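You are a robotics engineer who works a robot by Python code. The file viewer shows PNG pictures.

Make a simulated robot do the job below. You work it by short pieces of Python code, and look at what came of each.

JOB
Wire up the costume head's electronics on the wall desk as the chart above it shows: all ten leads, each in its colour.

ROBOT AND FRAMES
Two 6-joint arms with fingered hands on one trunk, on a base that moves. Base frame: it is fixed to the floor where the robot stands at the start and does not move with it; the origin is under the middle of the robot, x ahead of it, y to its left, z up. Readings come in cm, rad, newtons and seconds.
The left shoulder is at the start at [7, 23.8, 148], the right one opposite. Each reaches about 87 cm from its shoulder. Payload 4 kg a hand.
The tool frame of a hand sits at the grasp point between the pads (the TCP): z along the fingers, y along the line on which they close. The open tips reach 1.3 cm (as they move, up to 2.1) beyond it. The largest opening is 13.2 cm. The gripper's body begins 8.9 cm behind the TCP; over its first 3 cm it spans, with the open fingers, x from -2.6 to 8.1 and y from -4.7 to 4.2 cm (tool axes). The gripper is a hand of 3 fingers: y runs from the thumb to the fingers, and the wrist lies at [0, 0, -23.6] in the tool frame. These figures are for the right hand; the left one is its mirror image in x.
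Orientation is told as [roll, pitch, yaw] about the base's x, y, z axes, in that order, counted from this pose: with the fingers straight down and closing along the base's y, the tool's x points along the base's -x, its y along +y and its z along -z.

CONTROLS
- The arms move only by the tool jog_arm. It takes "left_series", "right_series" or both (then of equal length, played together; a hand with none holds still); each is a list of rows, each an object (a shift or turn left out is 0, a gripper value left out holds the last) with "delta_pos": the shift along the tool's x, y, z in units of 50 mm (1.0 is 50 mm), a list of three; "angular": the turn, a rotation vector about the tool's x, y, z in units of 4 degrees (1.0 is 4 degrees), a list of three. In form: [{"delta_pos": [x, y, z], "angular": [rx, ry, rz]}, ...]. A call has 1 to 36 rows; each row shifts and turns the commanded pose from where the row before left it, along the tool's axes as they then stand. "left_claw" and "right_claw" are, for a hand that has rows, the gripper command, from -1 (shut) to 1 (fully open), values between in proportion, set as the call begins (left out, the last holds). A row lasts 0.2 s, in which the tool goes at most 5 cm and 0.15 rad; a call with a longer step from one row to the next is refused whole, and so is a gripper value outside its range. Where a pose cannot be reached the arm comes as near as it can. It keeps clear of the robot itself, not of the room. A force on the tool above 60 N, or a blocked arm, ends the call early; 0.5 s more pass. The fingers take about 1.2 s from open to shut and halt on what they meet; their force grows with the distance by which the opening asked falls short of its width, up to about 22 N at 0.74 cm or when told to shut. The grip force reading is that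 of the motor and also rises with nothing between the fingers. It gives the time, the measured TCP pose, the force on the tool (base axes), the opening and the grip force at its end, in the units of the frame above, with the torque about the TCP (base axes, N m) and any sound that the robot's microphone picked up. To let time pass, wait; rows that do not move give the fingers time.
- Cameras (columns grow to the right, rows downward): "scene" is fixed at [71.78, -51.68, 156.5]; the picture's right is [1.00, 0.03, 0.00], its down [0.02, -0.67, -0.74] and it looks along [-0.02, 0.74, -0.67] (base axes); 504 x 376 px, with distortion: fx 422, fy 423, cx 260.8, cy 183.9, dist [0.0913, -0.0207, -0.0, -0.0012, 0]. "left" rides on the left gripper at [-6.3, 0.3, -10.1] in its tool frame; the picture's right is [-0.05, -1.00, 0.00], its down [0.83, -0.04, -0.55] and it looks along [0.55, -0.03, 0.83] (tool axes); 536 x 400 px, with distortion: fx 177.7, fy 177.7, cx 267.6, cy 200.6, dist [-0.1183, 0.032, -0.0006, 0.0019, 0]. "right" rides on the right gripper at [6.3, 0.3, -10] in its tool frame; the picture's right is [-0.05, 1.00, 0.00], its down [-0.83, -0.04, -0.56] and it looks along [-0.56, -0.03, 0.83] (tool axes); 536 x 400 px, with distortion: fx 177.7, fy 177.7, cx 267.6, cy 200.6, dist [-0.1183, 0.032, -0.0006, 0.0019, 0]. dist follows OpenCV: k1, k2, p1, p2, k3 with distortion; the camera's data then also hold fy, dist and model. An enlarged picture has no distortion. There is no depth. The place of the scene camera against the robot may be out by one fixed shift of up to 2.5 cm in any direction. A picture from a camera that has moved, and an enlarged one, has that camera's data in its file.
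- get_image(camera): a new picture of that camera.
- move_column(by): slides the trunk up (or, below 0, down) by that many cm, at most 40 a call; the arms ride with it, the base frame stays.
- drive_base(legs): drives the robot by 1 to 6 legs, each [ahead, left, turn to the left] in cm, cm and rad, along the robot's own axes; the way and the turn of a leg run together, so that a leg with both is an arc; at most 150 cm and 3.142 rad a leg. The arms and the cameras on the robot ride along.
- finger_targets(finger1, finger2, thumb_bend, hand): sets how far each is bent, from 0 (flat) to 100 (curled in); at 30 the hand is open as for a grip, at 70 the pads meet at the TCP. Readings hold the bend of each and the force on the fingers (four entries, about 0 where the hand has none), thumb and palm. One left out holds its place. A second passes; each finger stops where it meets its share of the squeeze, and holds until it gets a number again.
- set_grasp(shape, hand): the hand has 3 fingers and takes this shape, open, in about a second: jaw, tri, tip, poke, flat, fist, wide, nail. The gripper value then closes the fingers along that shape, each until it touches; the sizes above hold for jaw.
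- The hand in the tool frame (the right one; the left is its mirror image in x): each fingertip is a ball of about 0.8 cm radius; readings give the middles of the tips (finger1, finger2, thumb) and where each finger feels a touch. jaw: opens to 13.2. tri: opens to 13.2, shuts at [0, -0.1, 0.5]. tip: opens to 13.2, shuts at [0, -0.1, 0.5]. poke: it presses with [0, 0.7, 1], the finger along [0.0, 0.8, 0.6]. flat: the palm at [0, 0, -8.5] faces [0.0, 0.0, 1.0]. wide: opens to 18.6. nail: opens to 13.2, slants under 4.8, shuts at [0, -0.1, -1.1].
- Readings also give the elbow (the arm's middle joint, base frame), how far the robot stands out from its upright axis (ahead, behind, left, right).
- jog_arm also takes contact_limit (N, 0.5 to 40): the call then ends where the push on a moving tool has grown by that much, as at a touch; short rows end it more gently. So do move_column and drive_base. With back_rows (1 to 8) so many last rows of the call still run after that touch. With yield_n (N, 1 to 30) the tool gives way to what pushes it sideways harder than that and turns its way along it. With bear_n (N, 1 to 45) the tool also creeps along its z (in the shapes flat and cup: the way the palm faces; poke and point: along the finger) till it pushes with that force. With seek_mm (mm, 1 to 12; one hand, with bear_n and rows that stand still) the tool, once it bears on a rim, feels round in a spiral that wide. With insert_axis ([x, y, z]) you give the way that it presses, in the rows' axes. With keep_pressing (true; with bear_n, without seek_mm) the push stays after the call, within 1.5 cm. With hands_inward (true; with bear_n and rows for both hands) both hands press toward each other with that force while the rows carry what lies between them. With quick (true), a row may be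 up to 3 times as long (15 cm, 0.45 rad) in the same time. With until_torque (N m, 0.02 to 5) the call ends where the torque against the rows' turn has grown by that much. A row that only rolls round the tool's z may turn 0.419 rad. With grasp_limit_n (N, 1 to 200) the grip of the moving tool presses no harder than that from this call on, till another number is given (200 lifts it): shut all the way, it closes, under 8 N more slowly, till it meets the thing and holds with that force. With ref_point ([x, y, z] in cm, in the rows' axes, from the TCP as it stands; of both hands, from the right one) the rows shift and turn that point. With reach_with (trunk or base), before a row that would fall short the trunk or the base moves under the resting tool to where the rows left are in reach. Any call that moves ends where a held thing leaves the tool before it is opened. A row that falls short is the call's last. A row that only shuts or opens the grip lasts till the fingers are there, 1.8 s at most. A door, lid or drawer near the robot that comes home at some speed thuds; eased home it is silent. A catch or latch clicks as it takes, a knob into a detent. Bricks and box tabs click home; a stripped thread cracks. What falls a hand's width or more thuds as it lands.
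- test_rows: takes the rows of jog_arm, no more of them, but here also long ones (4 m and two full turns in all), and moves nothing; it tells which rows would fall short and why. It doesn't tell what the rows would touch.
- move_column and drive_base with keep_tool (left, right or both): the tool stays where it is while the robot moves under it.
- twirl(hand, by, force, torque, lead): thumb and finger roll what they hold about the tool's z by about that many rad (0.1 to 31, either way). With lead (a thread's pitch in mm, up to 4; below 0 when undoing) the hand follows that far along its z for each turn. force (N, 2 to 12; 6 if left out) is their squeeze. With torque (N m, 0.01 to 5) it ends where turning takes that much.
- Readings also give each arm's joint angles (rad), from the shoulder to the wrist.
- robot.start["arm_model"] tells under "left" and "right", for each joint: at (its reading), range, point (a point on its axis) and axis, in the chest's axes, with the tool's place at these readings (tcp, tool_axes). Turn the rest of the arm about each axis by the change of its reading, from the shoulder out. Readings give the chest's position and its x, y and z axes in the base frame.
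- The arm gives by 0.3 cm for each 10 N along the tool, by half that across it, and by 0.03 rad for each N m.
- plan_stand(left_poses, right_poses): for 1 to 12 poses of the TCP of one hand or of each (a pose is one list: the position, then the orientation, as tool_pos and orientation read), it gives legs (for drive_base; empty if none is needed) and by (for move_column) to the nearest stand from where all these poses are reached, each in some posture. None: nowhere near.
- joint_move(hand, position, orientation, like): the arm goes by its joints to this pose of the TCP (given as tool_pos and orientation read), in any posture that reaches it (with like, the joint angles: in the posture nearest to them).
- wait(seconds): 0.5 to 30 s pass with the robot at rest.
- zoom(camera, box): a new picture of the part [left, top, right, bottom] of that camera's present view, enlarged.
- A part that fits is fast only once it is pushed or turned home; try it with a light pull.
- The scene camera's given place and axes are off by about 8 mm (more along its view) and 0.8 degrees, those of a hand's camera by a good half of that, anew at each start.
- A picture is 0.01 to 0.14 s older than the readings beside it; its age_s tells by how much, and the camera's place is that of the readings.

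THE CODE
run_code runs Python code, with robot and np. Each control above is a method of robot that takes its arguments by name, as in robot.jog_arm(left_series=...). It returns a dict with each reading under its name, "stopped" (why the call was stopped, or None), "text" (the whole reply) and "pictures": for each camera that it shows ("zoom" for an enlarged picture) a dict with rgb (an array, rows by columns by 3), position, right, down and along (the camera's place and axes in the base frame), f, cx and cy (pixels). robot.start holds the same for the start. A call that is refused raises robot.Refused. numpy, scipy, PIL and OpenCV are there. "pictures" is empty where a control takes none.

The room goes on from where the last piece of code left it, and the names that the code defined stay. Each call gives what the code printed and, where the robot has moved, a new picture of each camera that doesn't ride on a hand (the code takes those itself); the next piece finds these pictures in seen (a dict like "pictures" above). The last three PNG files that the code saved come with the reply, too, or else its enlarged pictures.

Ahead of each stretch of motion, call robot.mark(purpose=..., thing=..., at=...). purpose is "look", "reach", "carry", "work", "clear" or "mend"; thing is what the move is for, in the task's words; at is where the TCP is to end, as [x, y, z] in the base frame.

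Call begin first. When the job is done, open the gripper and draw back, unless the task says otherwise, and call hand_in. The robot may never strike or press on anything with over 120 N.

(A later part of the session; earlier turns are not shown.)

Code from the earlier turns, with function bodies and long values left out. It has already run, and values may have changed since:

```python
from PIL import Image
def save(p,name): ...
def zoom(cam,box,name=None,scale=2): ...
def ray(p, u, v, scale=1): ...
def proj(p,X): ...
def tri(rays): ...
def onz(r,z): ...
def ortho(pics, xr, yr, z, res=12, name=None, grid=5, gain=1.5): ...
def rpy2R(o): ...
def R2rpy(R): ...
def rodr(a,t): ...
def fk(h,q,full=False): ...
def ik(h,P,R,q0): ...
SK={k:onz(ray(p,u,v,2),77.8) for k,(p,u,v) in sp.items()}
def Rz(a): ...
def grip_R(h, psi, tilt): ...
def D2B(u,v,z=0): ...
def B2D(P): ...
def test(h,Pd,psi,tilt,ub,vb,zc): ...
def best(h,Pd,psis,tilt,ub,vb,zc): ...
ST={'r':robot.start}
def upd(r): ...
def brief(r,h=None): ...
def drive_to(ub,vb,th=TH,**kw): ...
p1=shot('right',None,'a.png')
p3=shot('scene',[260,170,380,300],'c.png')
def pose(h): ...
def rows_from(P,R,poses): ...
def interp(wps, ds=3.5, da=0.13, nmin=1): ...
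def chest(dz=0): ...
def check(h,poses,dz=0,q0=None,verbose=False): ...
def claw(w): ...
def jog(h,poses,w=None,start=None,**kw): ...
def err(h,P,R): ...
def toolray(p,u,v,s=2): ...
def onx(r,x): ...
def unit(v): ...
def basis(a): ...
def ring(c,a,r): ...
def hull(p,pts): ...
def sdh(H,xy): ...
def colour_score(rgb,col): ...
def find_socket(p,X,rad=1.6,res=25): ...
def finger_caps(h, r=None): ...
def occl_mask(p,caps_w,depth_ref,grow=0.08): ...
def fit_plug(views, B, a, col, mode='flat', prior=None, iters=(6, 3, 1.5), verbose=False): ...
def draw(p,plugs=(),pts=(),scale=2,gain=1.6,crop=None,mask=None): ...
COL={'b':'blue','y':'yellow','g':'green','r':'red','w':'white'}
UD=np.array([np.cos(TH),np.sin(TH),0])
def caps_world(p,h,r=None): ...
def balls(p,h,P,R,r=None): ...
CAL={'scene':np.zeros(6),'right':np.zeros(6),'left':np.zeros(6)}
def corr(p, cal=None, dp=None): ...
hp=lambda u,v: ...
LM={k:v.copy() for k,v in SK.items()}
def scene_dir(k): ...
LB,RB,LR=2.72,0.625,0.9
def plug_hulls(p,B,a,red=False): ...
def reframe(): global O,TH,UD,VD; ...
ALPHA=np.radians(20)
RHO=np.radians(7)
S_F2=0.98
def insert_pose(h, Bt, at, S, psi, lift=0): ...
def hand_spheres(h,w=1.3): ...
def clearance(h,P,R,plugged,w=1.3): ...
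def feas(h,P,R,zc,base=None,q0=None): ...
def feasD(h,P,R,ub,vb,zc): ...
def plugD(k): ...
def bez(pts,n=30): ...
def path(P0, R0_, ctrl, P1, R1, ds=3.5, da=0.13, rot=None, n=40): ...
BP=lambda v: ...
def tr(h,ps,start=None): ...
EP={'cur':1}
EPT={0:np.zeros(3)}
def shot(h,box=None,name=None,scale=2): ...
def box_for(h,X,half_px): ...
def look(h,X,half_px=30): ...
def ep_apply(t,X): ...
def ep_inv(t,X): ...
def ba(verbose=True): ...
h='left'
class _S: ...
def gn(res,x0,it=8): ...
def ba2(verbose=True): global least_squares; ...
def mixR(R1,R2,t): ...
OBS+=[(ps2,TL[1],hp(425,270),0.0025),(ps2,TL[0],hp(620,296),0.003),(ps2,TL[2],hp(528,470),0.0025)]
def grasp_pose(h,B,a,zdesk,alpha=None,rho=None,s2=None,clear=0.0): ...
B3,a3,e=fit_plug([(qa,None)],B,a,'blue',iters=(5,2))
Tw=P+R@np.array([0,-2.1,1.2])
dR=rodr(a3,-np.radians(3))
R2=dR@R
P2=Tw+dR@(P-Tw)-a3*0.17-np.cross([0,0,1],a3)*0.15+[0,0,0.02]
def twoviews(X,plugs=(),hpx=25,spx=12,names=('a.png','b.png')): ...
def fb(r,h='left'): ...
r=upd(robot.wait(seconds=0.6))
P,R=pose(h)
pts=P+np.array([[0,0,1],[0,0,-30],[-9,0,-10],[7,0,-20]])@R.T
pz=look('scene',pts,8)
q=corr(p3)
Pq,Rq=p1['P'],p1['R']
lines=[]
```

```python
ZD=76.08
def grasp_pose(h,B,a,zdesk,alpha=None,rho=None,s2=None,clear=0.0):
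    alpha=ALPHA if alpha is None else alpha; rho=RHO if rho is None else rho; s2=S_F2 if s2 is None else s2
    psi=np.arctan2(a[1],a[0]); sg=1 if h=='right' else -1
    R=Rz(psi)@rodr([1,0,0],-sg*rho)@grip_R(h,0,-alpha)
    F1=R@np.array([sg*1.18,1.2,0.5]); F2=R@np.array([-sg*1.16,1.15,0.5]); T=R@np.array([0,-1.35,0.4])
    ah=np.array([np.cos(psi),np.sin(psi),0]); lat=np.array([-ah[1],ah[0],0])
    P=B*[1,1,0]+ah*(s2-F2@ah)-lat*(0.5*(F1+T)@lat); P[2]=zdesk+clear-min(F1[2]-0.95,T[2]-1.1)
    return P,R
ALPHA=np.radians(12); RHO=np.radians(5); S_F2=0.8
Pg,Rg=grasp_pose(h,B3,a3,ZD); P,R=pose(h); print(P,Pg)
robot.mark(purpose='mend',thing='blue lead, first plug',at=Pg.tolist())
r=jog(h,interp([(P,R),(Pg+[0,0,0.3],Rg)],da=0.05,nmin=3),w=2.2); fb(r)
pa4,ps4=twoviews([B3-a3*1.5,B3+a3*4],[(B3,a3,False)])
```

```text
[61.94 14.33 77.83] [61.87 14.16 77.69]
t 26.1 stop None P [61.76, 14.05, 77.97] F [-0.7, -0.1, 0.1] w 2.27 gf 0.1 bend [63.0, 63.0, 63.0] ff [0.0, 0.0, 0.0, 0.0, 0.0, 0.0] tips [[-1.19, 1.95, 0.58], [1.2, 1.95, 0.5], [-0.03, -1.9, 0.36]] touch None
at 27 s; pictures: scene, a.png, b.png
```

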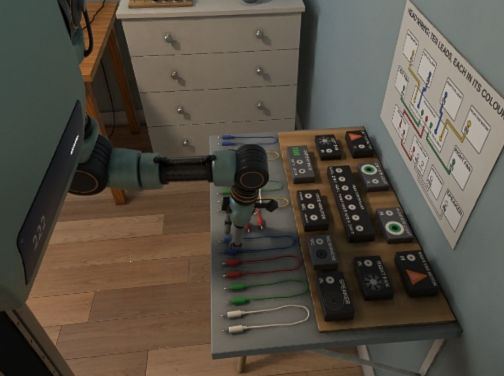

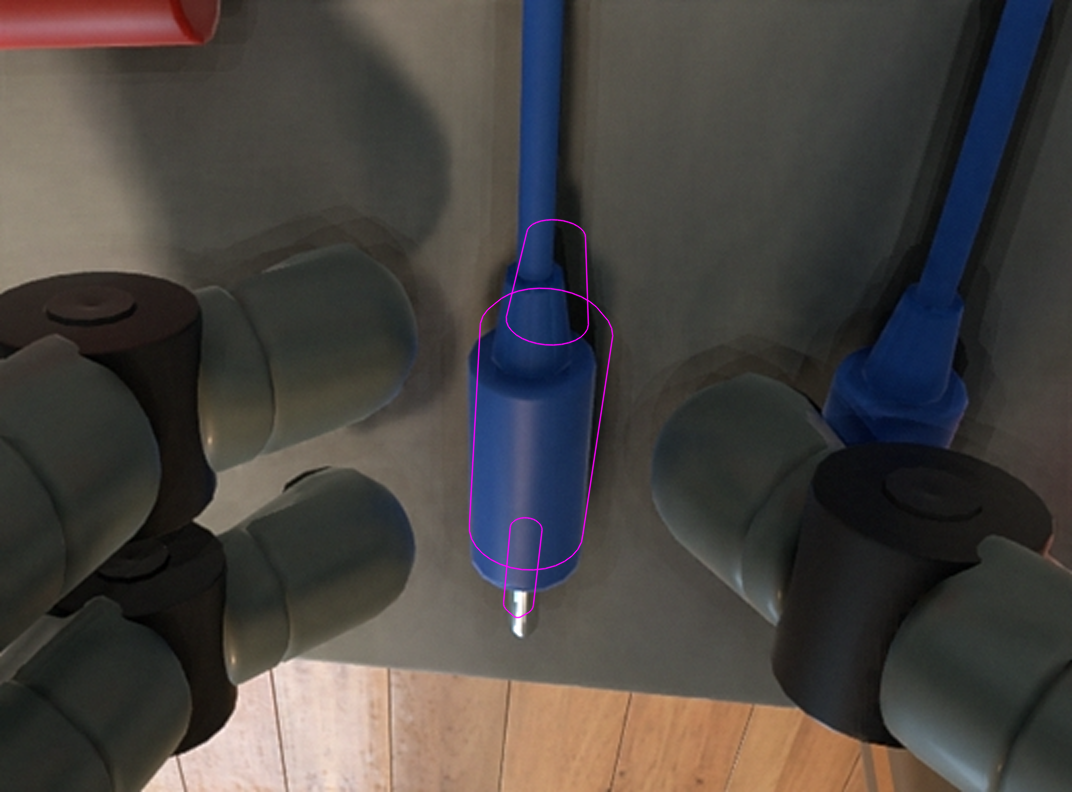

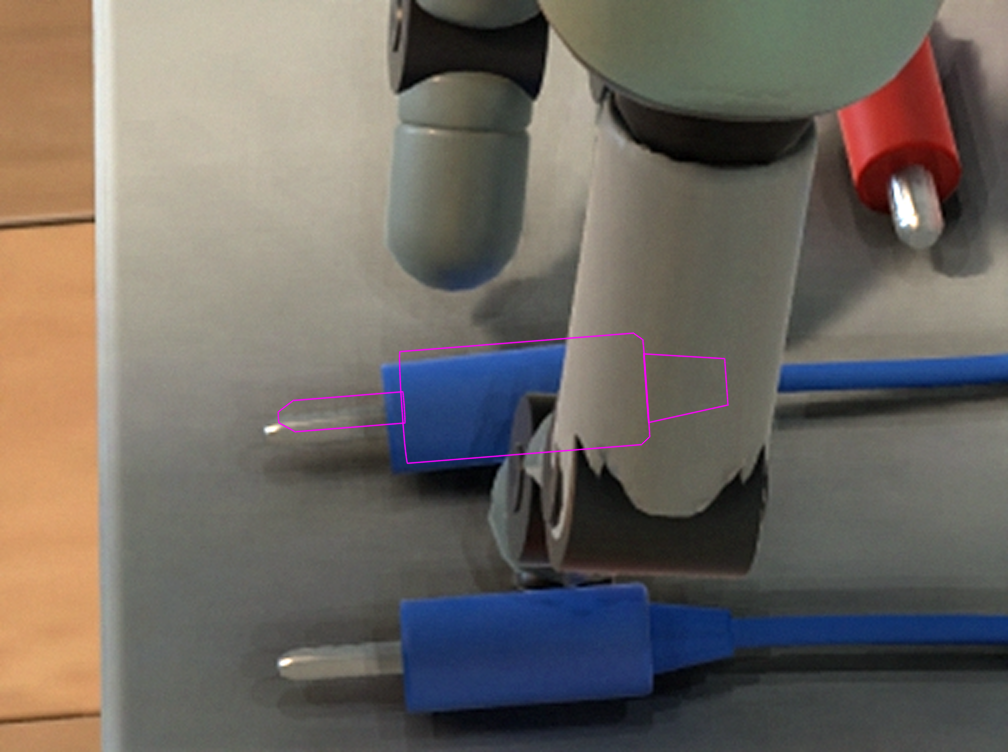

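```python
MOD={'OUTA':'bat','OUTB':'bat','AMPP':'amp','AMPM':'amp','AMPS':'amp'}; MOD.update({k:'ctl' for k in ('EARL','EYEL','FANL','POW','FANR','EYER','EARR')})
for k in SK: MOD.setdefault(k,k)
DOBS=[]; FIXZ={'plug':(76.08+RB,0.07)}
def ba2(verbose=True):
    names=list(LM); cams=['scene','right','left']; eps=sorted(EPT); zg=lambda k:MOD.get(k,'plug'); zn=sorted({zg(k) for k in names}); zi={z:18+i for i,z in enumerate(zn)}
    keyf=lambda p:(p['cam'],)+tuple(p['P'].round(2))
    keys=sorted({keyf(o[0]) for o in OBS+DOBS if o[0]['cam']!='scene'}); n0=18+len(zn)
    x0=np.r_[np.concatenate([CAL[c] for c in cams]),[next(LM[k][2] for k in names if zg(k)==z) for z in zn],np.concatenate([LM[k][:2] for k in names]),np.concatenate([EPT[e] for e in eps]),np.zeros(3*len(keys))]
    n1=n0+2*len(names); n2=n1+3*len(eps); groups={}
    for o in OBS: groups.setdefault(id(o[0]),[]).append(o)
    def un(x):
        cal={c:x[6*i:6*i+6] for i,c in enumerate(cams)}; lm={k:np.array([x[n0+2*i],x[n0+1+2*i],x[zi[zg(k)]]]) for i,k in enumerate(names)}
        et={e:x[n1+3*i:][:3] for i,e in enumerate(eps)}; et[EP['cur']]=np.zeros(3)
        return cal,lm,et,{k:x[n2+3*i:][:3] for i,k in enumerate(keys)}
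    def res(x):
        cal,lm,et,dps=un(x); o=[]
        for g in groups.values():
            p=g[0][0]; t=et[p['ep']]
            if p['cam']=='scene':
                q=corr(p,cal['scene']); X=np.array([lm[e[1]] if isinstance(e[1],str) else ep_apply(t,e[1])[0] for e in g])
            else:
                dp=dps[keyf(p)]; q=corr(p,cal[p['cam']],dp); X=np.array([lm[e[1]] if isinstance(e[1],str) else ep_apply(t,e[1]+dp)[0] for e in g]); X=ep_inv(t,X)
            o.append(((proj(q,X)-np.array([e[2] for e in g]))/p['f']/np.array([e[3] for e in g])[:,None]).ravel())
        for p,k,d,sg in DOBS:
            pos=p['position']+p['R']@cal[p['cam']][:3]+dps[keyf(p)]; o.append([(np.linalg.norm(ep_inv(et[p['ep']],lm[k])[0]-pos)-d)/sg])
        o.append(cal['scene']/np.array([1.7,1.7,1.7,.012,.012,.012]))
        for c in cams[1:]: o.append(cal[c]/np.array([.35,.35,.35,.007,.007,.007]))
        o+= [d/0.08 for d in dps.values()]+[et[e]/np.array([1.5,1.5,0.02]) for e in eps]
        for k,(z,sg) in FIXZ.items(): o.append([(x[zi[k]]-z)/sg])
        o.append([(x[zi[z]]-x[zi['amp']])/0.6 for z in zn if z!='plug'])
        return np.concatenate(o)
    s=gn(res,x0,6); cal,lm,et,dps=un(s.x); CAL.update({k:v.copy() for k,v in cal.items()}); LM.update(lm)
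    for e in eps: EPT[e]=et[e].copy()
    reframe()
    if verbose:
        sd=np.sqrt(np.diag(np.linalg.inv(s.jac.T@s.jac)))
        for i,c in enumerate(cams): print(c,cal[c][:3],(cal[c][3:]*1000).round(1),'sd',sd[6*i:6*i+3],(sd[6*i+3:6*i+6]*1000).round(1))
        print({z:(round(float(s.x[i]),2),round(float(sd[i]),2)) for z,i in zi.items()}); print('rms %.2f max %.1f'%(np.sqrt(np.mean(s.fun**2)),np.abs(s.fun).max()),'dp max',np.abs(np.array(list(dps.values()))).max(0),'EPT',{e:(v*[1,1,1000]).round(2) for e,v in EPT.items()})
        lab=[(e[0]['cam'],e[1] if isinstance(e[1],str) else 'tip') for g in groups.values() for e in g for _ in (0,1)]+[('d',e[1]) for e in DOBS]
        print('big',[(lab[i],round(float(s.fun[i]),1)) for i in range(len(lab)) if abs(s.fun[i])>2.5])
    return s
def add_plug_obs(p,keys,grow=0.45,sig=0.0015):
    q=corr(p); om=occl_mask(q,caps_world(q,p['cam']),99,grow); pls=[]
    for k in keys:
        B,a=plugD(k); B,a,e=fit_plug([(q,om)],B,a,COL[k[0]],iters=(14,6,3)); B,a,e=fit_plug([(q,om)],B,a,COL[k[0]],mode='free',iters=(4,2,2)); C=B+a*LB/2
        print(k,C-LM[k],a,round(e,2)); pls.append((B,a,k[0]=='r'))
        if e<0.2:
            d=np.linalg.norm(C-q['position']); OBS.append((p,k,proj(q,C)[0],sig)); DOBS.append((p,k,d,0.012*d))
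    return draw(q,pls,gain=1.4,mask=om)
P,R=pose(h)
pa5=look('left',[LM['bR1'],LM['rR1']+UD*2,LM['gR2'],LM['gR1']+UD*3],15); Image.fromarray(add_plug_obs(pa5,['rR1','rR2','gR1','gR2'])).save('a.png')
pa6=look('left',[LM['yC2']+UD*2,LM['gC1'],LM['gC1']+UD*3],15); Image.fromarray(add_plug_obs(pa6,['yC2','yC1','gC2'])).save('b.png')
s=ba2()
```

```text
rR1 [-0.37 -0.17 -0.34] [ 0.99  0.13 -0.05] 0.12
rR2 [-0.34 -0.31 -0.34] [ 0.99  0.13 -0.03] 0.12
gR1 [-0.26 -0.27 -0.21] [ 0.99  0.12 -0.04] 0.14
gR2 [-0.09  0.01  0.04] [0.98 0.18 0.01] 0.16
yC2 [-0.24  0.17 -0.03] [0.99 0.14 0.01] 0.15
yC1 [-0.02 -0.1   0.23] [0.99 0.06 0.13] 0.17
gC2 [-0.15  0.09  0.08] [ 0.99 -0.01  0.12] 0.17
scene [-1.15  0.2  -0.61] [-9.3  8.9 -4.1] sd [0.43 0.25 0.24] [1.6 4.3 3.7]
right [-0.03 -0.1  -0.45] [ 3.  -3.9  6.1] sd [0.09 0.06 0.09] [2.3 4.3 5.1]
left [0.72 0.32 0.48] [0.7 0.6 8. ] sd [0.1  0.1  0.09] [1.2 3.5 3.6]
{'LEAR': (79.97, 0.24), 'LEYE': (79.63, 0.61), 'LFAN': (79.25, 0.23), 'MIC': (79.25, 0.1), 'REAR': (80.05, 0.19), 'REYE': (79.63, 0.61), 'RFAN': (79.28, 0.16), 'SPK': (79.71, 0.14), 'amp': (79.63, 0.1), 'bat': (79.6, 0.15), 'ctl': (79.83, 0.16), 'plug': (76.71, 0.05)}
rms 0.56 max 2.9 dp max [0.06 0.06 0.05] EPT {0: array([-0.14, -0.1 , -0.18])}
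big [(('d', 'rR1'), -2.9), (('d', 'rR2'), -2.9)]
at 27 s; pictures: a.png, b.png
```

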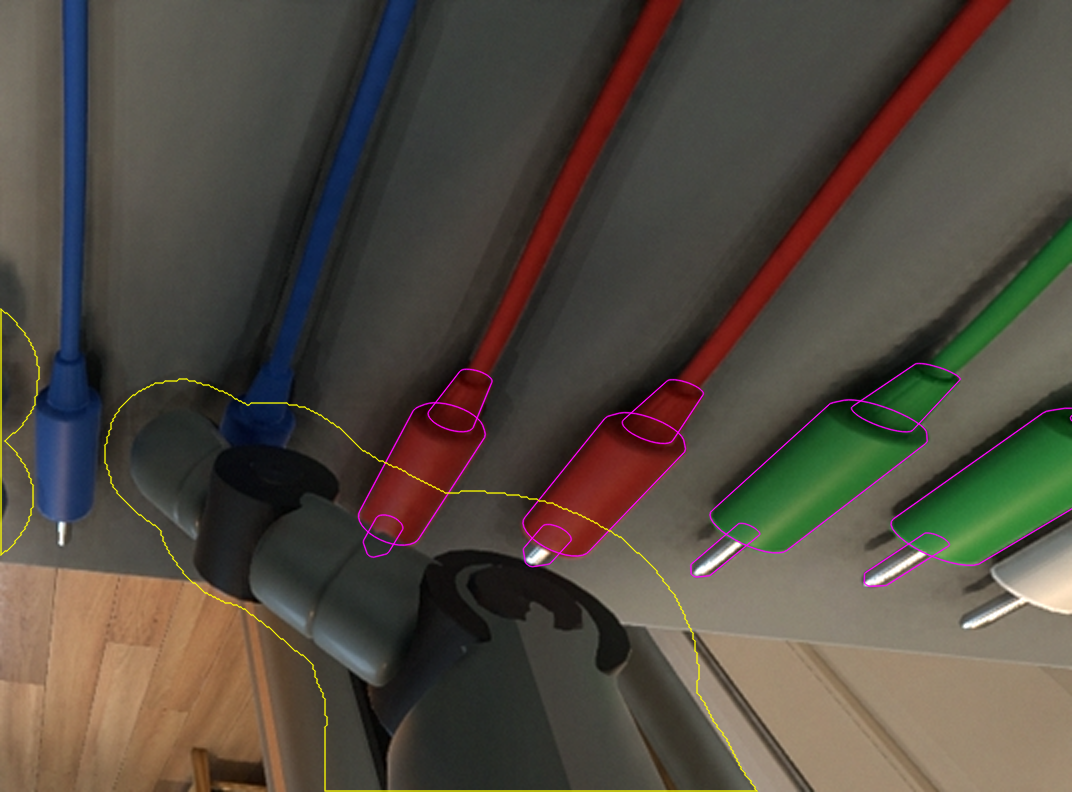

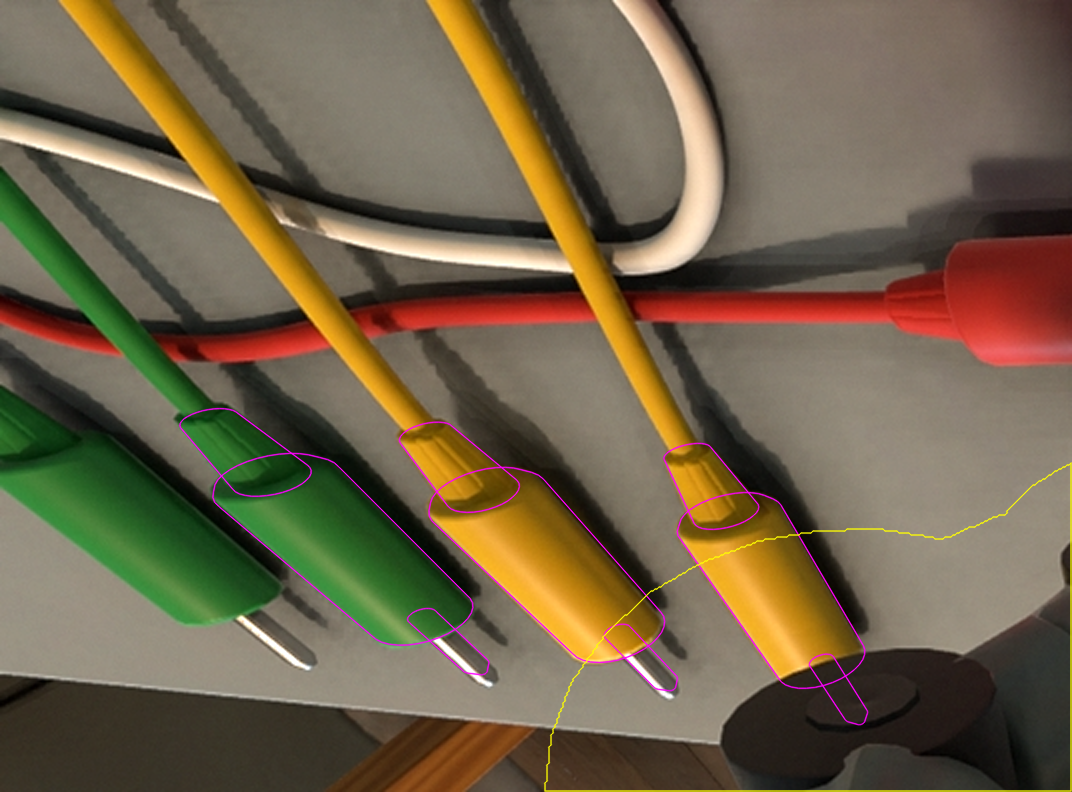

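```python
RB=0.615
qa,qs=corr(pa4),corr(ps4); caps=caps_world(qa,h)
B3[2]=76.70
Ba,aa,e=fit_plug([(qa,None)],B3,a3,'blue',iters=(10,5,2)); print(Ba,aa,e)
Bs,as_,e=fit_plug([(qs,occl_mask(qs,caps,999,0.3))],B3,a3,'blue',iters=(10,5,2)); print(Bs,as_,e)
B3=(Ba+Bs)/2; a3=aa
Pg,Rg=grasp_pose(h,B3,a3,ZD); P,R=pose(h); print(P,Pg)
ps=[(Pg+[0,0,z],Rg) for z in np.arange(0.2,-0.41,-0.07)]
r=jog(h,ps,contact_limit=3); fb(r)
r=upd(robot.jog_arm(left_series=[{}]*2,left_claw=-1)); fb(r)
pa4,ps4=twoviews([B3-a3*1.5,B3+a3*4],[(B3,a3,False)])
```

```text
[59.55 13.83 76.7 ] [0.99 0.16 0.  ] 0.12270382271345857
[59.63 13.73 76.7 ] [0.99 0.17 0.  ] 0.10295400519640688
[61.76 14.05 77.97] [61.6  14.13 77.69]
t 28.2 stop stopped in row 5 (left hand): the force on the tool changed by as much as was asked; the commanded pose now lies on the row's line, as far along as the tool got P [61.52, 14.09, 77.72] F [-0.7, -0.3, 2.9] w 2.19 gf 0.0 bend [63.0, 63.0, 64.0] ff [0.1, 0.0, 0.0, 0.1, 2.5, 0.1] tips [[-1.22, 1.93, 0.53], [1.2, 1.95, 0.5], [-0.03, -1.9, 0.36]] touch [None, None, [-0.53, -2.13, 1.41]]
  >> ["stopped in row 5 (left hand): the force on the tool changed by as much as was asked; the commanded pose now lies on the row's line, as far along as the tool got"]
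t 29.8 stop None P [61.62, 14.04, 77.63] F [0.16, -0.4, 1.47] w 0.26 gf 5.0 bend [67.0, 68.0, 70.0] ff [2.5, 2.7, 0.1, 0.0, 5.2, 0.0] tips [[-1.19, 1.25, 0.57], [1.16, 1.14, 0.63], [0.03, -0.98, 0.42]] touch [[-0.94, 0.7, 0.72], [1.08, 0.61, 0.94], [-0.15, -0.45, 0.83]]
at 30 s; pictures: scene, a.png, b.png
```

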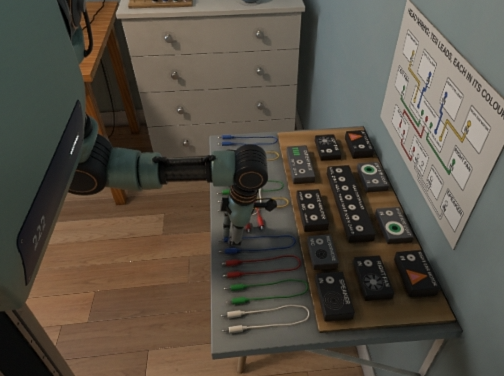

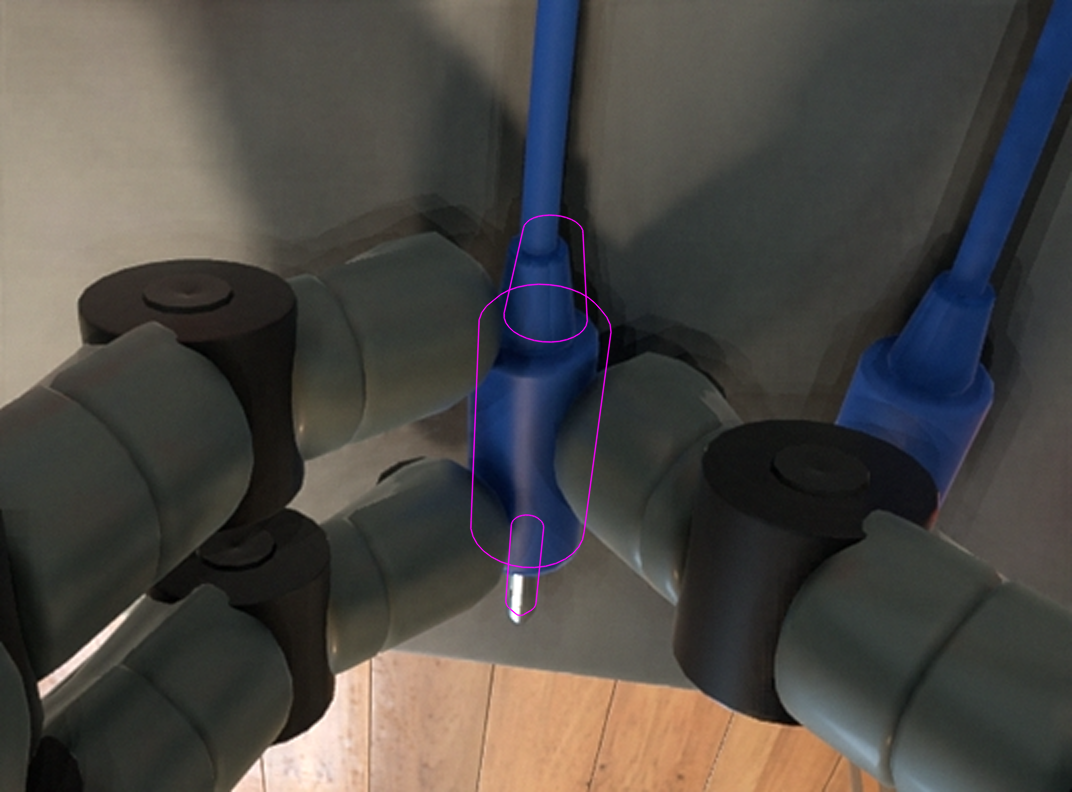

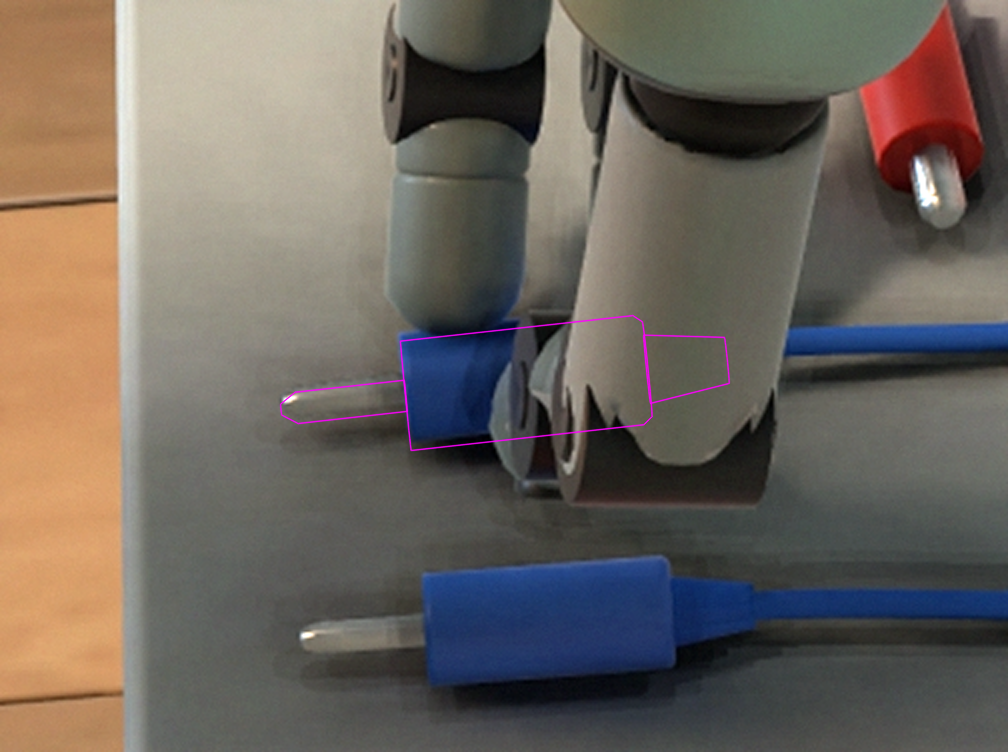

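```python
P,R=pose(h); Bt0,at0=R.T@(B3-P),R.T@a3; print(Bt0,at0)
robot.mark(purpose='carry',thing='blue lead, first plug',at=(LM['EYER']+[0,0,2]).tolist())
r=jog(h,[(P+[0,0,z],R) for z in (0.5,1.3,2.2,3.0)]); fb(r)
def inhand(Bt,at,col,use_scene=True,extra=(),iters=(14,6,3,2),names=('a.png','b.png')):
    P,R=pose(h); B,a=P+R@Bt,R@at
    pa,ps_=twoviews([B-a*1.6,B+a*4,*extra],names=None,hpx=15,spx=8); qa,qs=corr(pa),corr(ps_); caps=caps_world(qa,h); views=[]
    for q in ([qa,qs] if use_scene else [qa]):
        views.append((q,occl_mask(q,caps,np.linalg.norm(B+a*1.4-q['position'])+1.0,0.15)))
    B,a,e=fit_plug(views,B,a,col,mode='free',iters=iters)
    if names:
        Image.fromarray(draw(qa,[(B,a,col=='red')],gain=1.5,mask=views[0][1])).save(names[0]); Image.fromarray(draw(qs,[(B,a,col=='red')],gain=2.2,mask=views[1][1] if use_scene else None)).save(names[1])
    return R.T@(B-P),R.T@a,e,pa,ps_
Bt,at,e,_,_=inhand(Bt0,at0,'blue'); print(Bt,at,e,np.degrees(np.arcsin(-at[2])))
```

```text
[ 1.81 -0.02  1.33] [-0.98  0.   -0.21]
t 30.9 stop stopped in row 4 (left hand): the held thing left the tool; the commanded pose is now the measured one P [61.44, 14.17, 78.81] F [-0.8, 0.0, 0.0] w 0.04 gf 10.5 bend [71.0, 71.0, 72.0] ff [0.0, 0.1, 0.0, 0.1, 0.0, 0.0] tips [[-1.15, 0.75, 0.39], [1.21, 0.56, 0.38], [0.0, -0.31, 0.17]] touch None
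  >> ['stopped in row 4 (left hand): the held thing left the tool; the commanded pose is now the measured one']
[  6.25 -10.11 -15.63] [-0.8  -0.6  -0.03] 0.30439517356474244 1.9533674130683063
at 31 s; pictures: scene, a.png, b.png
```

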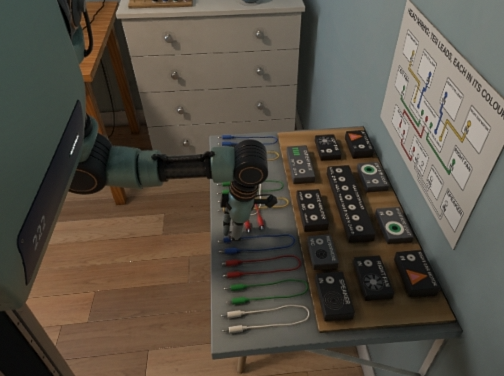

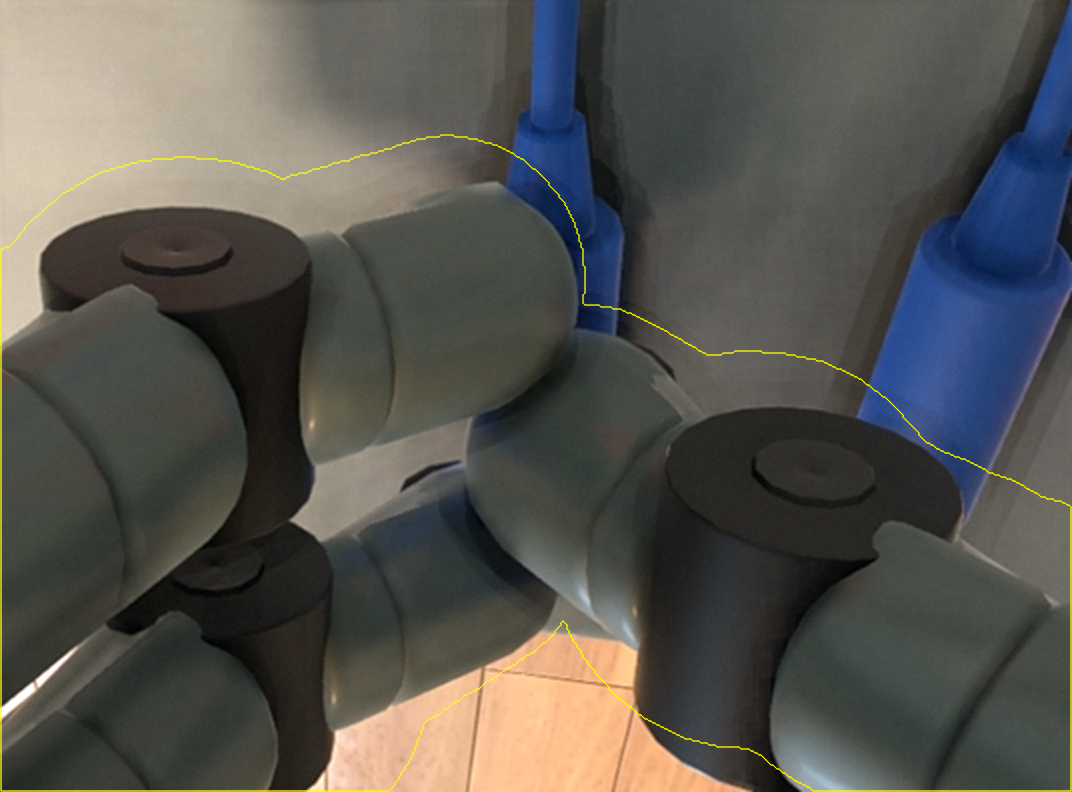

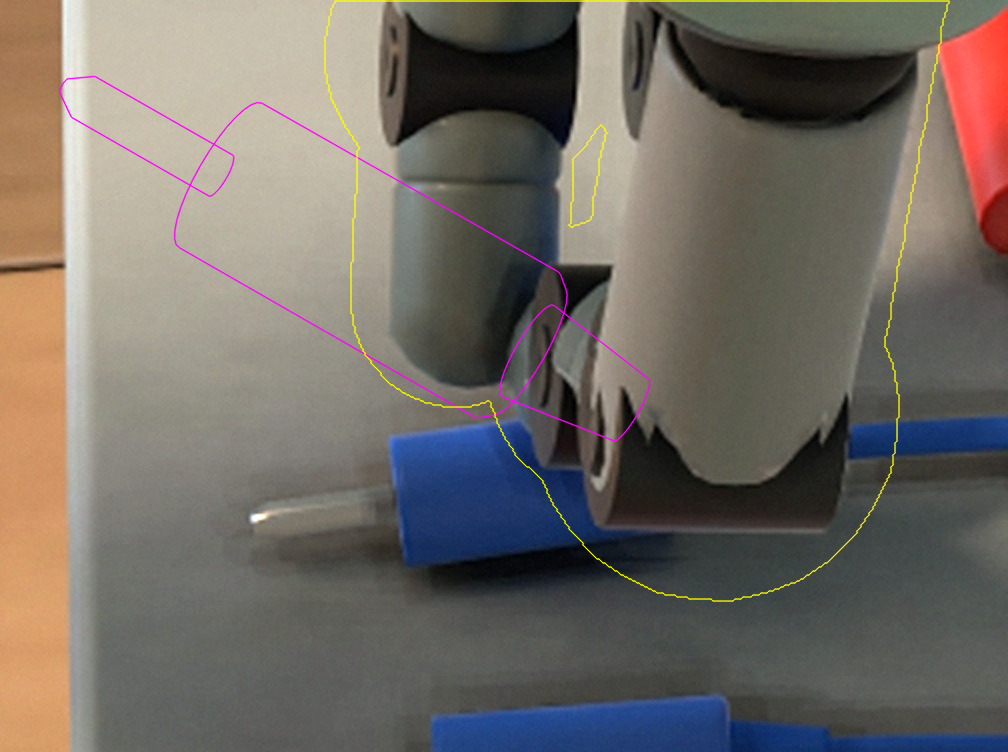

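```python
P,R=pose(h)
psi=np.arctan2(a3[1],a3[0]); Rn=Rz(psi)@grip_R(h,0,-np.radians(8)); Pn=np.array([P[0]-0.2,P[1]-0.2,80.0])
robot.mark(purpose='mend',thing='blue lead, first plug',at=Pn.tolist())
r=jog(h,interp([(P,R),(Pn,Rn)],da=0.06,nmin=2),w=4)
r=upd(robot.set_grasp(shape='nail',hand='left')); fb(r)
r=upd(robot.jog_arm(left_series=[{}]*2,left_claw=claw(2.3))); fb(r)
P,R=pose(h); TL=P+np.array(r['left_fingertips'])@R.T
pa7=look('left',[*TL,P+R@[0,4,-1],P+R@[0,-4,-1]],22); q=corr(pa7); Image.fromarray(draw(q,pts=balls(q,h,P,R),gain=1.8)).save('a.png')
ps7=look('scene',[*TL,P+R@[0,4,-1],P+R@[0,-4,-1]],8); q=corr(ps7); Image.fromarray(draw(q,pts=balls(q,h,P,R),gain=2.2)).save('b.png')
pr=shot('right'); q=corr(pr); print(proj(q,P))
```

```text
t 32.7 stop None P [61.35, 13.99, 80.28] F [0.2, 1.2, 0.3] w 13.09 gf 0.0 bend [31.0, 31.0, 32.0] ff [0.0, 0.1, 0.0, 0.0, 0.0, 0.1] tips [[-1.21, 7.22, 0.58], [1.18, 7.15, 0.61], [-0.01, -7.28, 0.49]] touch None
t 35.6 stop None P [61.35, 13.99, 80.28] F [-0.07, -0.06, -0.07] w 2.33 gf 0.1 bend [69.0, 69.0, 52.0] ff [0.0, 0.2, 0.0, 0.0, 0.1, 0.0] tips [[-1.23, 1.95, -1.12], [1.21, 1.92, -1.03], [0.05, -2.05, -1.23]] touch None
[[3.36e+08 5.72e+07]]
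at 36 s; pictures: scene, a.png, b.png
```

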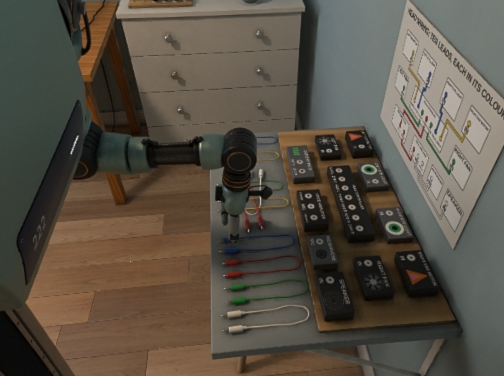

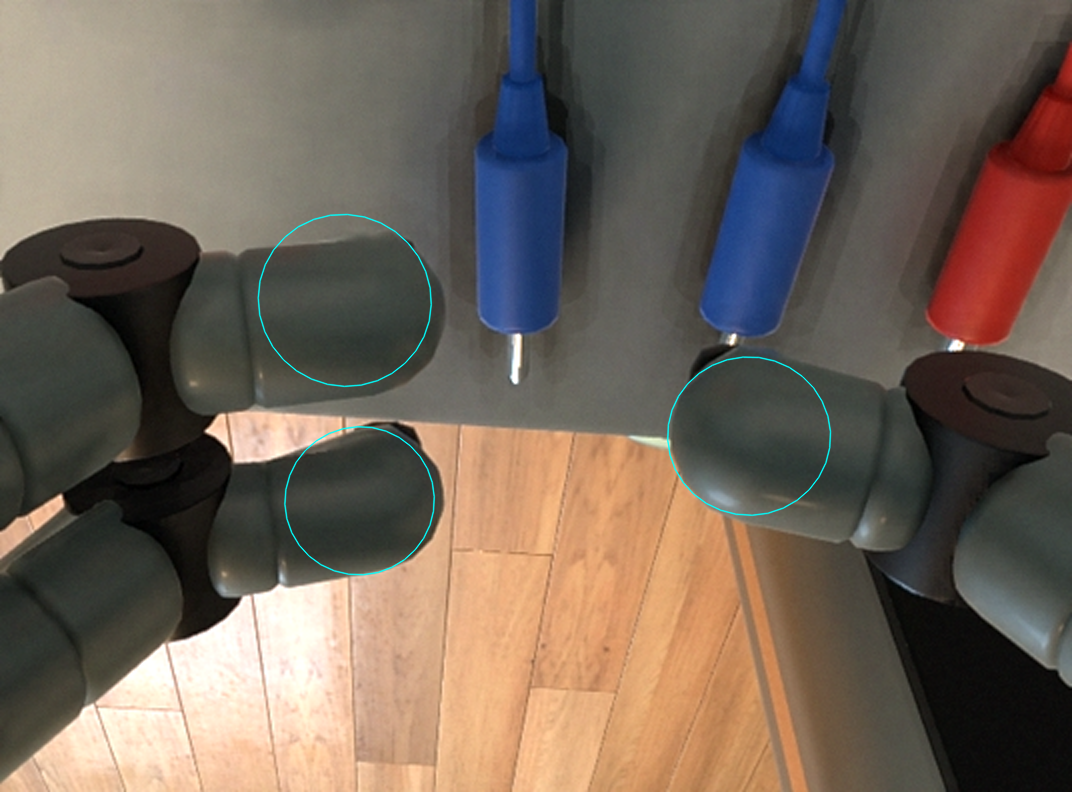

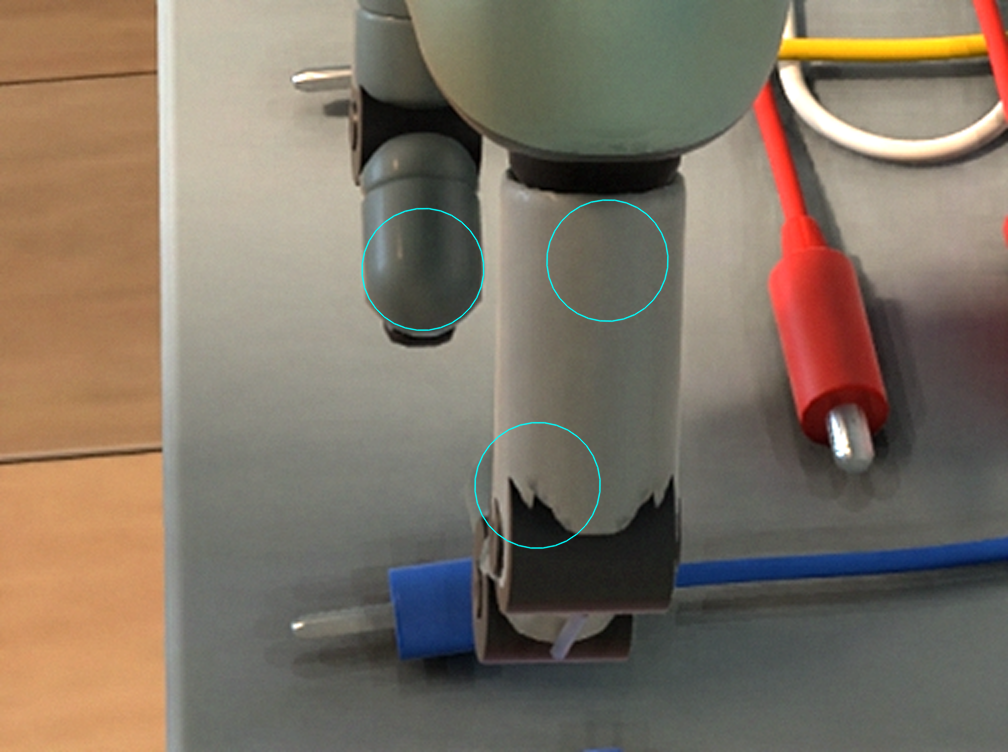

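```python
def grasp_pose(h,B,a,zdesk,alpha=None,rho=None,s2=None,clear=0.0):
    alpha=ALPHA if alpha is None else alpha; rho=RHO if rho is None else rho; s2=S_F2 if s2 is None else s2
    psi=np.arctan2(a[1],a[0]); sg=1 if h=='right' else -1
    R=Rz(psi)@rodr([1,0,0],-sg*rho)@grip_R(h,0,-alpha)
    F2=R@np.array([-sg*1.18,1.1,-1.1]); mid=R@np.array([0,-0.03,-0.3])
    low=min((R@np.array(v))[2] for v in ([sg*1.65,1.2,-0.15],[sg*0.45,-1.3,-0.25]))
    ah=np.array([np.cos(psi),np.sin(psi),0]); lat=np.array([-ah[1],ah[0],0])
    P=B*[1,1,0]+ah*(s2-F2@ah)-lat*(mid@lat); P[2]=zdesk+clear-low
    return P,R
def find_lying(B,a,col,scene=True,name='a.png',iters=(14,6,2)):
    pa=look('left',[B-a*1.6,B+a*4],25); qa=corr(pa); views=[(qa,occl_mask(qa,caps_world(qa,h),99,0.1))]
    B,a,e=fit_plug(views,B,a,col,iters=iters)
    if name: Image.fromarray(draw(qa,[(B,a,col=='red')],gain=1.5,mask=views[0][1])).save(name)
    return B,a,e
def finger_caps(h,r=None):
    r=r or ST['r']; tips=np.array(r[h+'_fingertips']); caps=[]
    for i,t in enumerate(tips):
        s=1 if i<2 else -1; y=abs(t[1])
        if t[2]<-0.4: dip=t+[0,s*2.2,-0.55]; pip=np.array([t[0],s*(y+3.3),-4.7])
        else: dip=np.array([t[0],s*(y+(1.55 if i<2 else 1.05)),-1.3]); pip=np.array([t[0],s*(3.9+0.42*y),-4.2])
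        b=np.array([t[0],s*2.8,-8.8]); caps+= [(t,dip,0.85),(dip,dip+[0,0,1e-3],1.2),(dip,pip,1.0),(pip,pip+[0,0,1e-3],1.45),(pip,b,1.2)]
    return caps
B3,a3,e=find_lying(B3,a3,'blue',name='c.png'); print(B3,a3,e)
ALPHA=np.radians(18); RHO=np.radians(-3); S_F2=0.85
Pg,Rg=grasp_pose(h,B3,a3,ZD); P,R=pose(h); print(P,Pg)
ps=interp([(P,R),(Pg+[0,0,1.8],Rg),(Pg+[0,0,0.6],Rg)],ds=0.7,da=0.06)+[(Pg+[0,0,z],Rg) for z in np.arange(0.5,-0.51,-0.08)]
robot.mark(purpose='reach',thing='blue lead, first plug',at=Pg.tolist())
r=jog(h,ps,contact_limit=3); fb(r)
pa4,ps4=twoviews([B3-a3*1.5,B3+a3*4],[(B3,a3,False)],hpx=40)
```

```text
[59.53 13.85 76.7 ] [0.98 0.19 0.  ] 0.13996118964535542
[61.35 13.99 80.28] [61.12 14.18 76.51]
t 39.3 stop stopped in row 14 (left hand): the force on the tool changed by as much as was asked; the commanded pose now lies on the row's line, as far along as the tool got P [61.09, 14.09, 76.35] F [-0.4, 1.0, 1.6] w 2.28 gf 0.0 bend [69.0, 69.0, 52.0] ff [0.0, 0.0, 0.1, 0.0, 1.9, 0.0] tips [[-1.23, 1.95, -1.12], [1.21, 1.92, -1.03], [0.05, -2.05, -1.23]] touch [None, None, [-0.15, -3.42, -0.69]]
  >> ["stopped in row 14 (left hand): the force on the tool changed by as much as was asked; the commanded pose now lies on the row's line, as far along as the tool got"]
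at 39 s; pictures: scene, c.png, a.png, b.png
```

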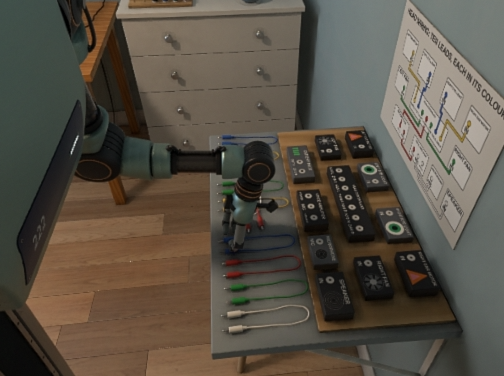

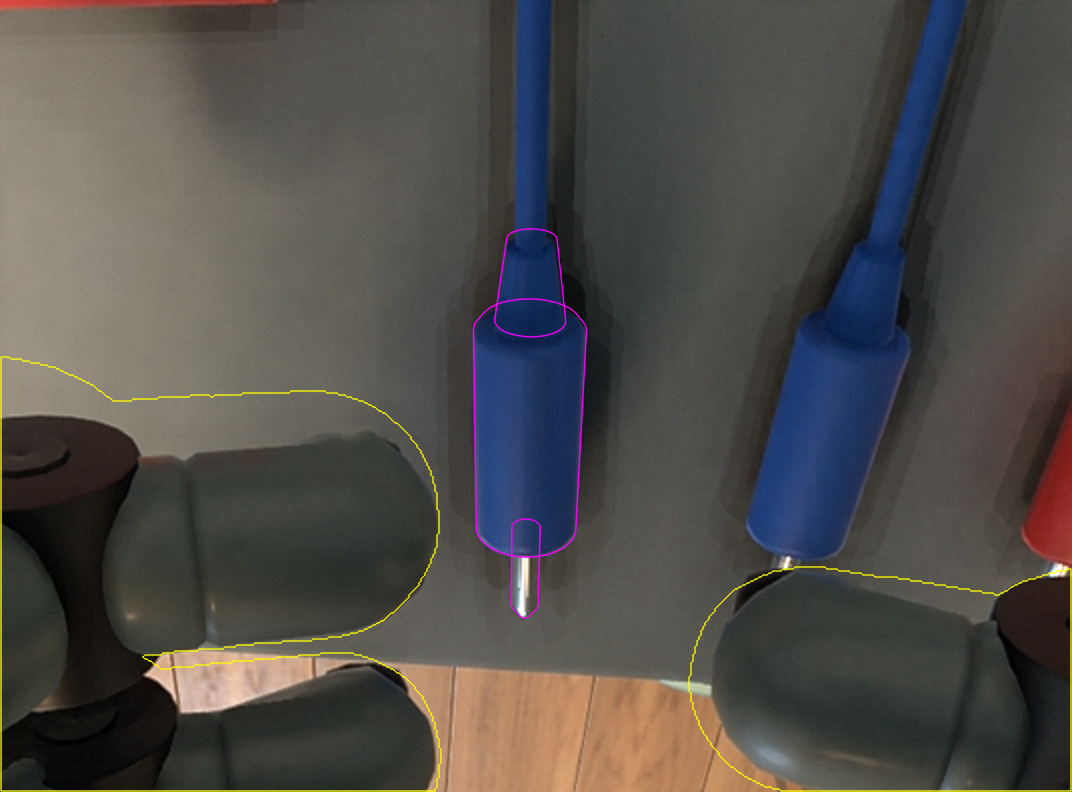

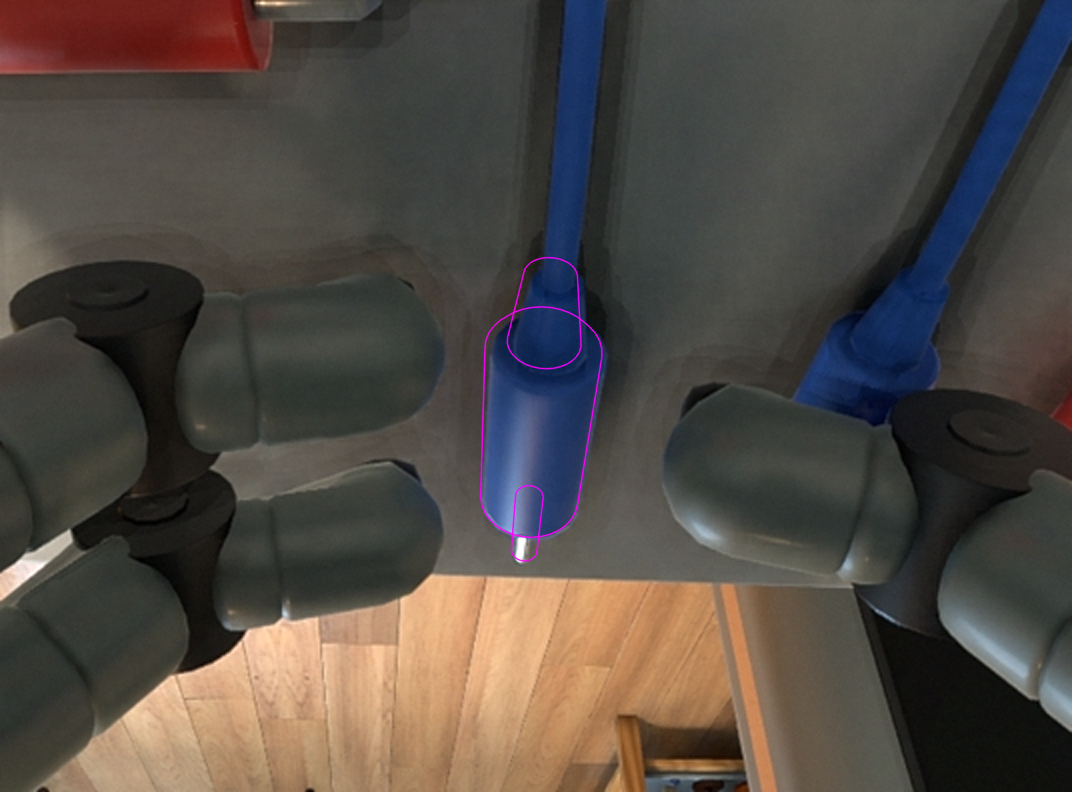

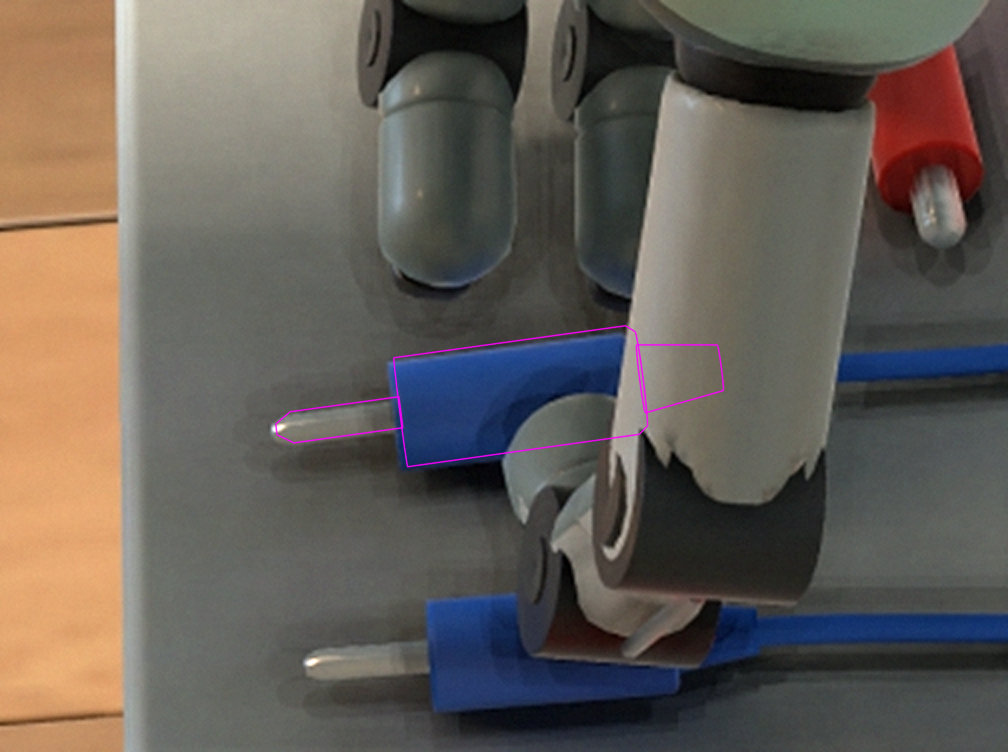

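```python
r=upd(robot.jog_arm(left_series=[{}]*2,left_claw=-1,grasp_limit_n=8)); fb(r)
pa4,ps4=twoviews([B3-a3*1.5,B3+a3*4],[],hpx=30)
```

```text
t 41.2 stop None P [61.18, 14.14, 76.41] F [-0.14, 0.32, 0.91] w 0.43 gf 8.5 bend [74.0, 74.0, 57.0] ff [3.5, 3.0, 0.0, 0.0, 6.7, 0.0] tips [[-1.25, 0.98, -1.01], [1.14, 0.9, -1.04], [-0.06, -1.26, -1.17]] touch [[-0.65, 0.42, -0.44], [0.63, 0.32, -0.36], [-0.13, -0.76, -0.31]]
at 41 s; pictures: scene, a.png, b.png
```

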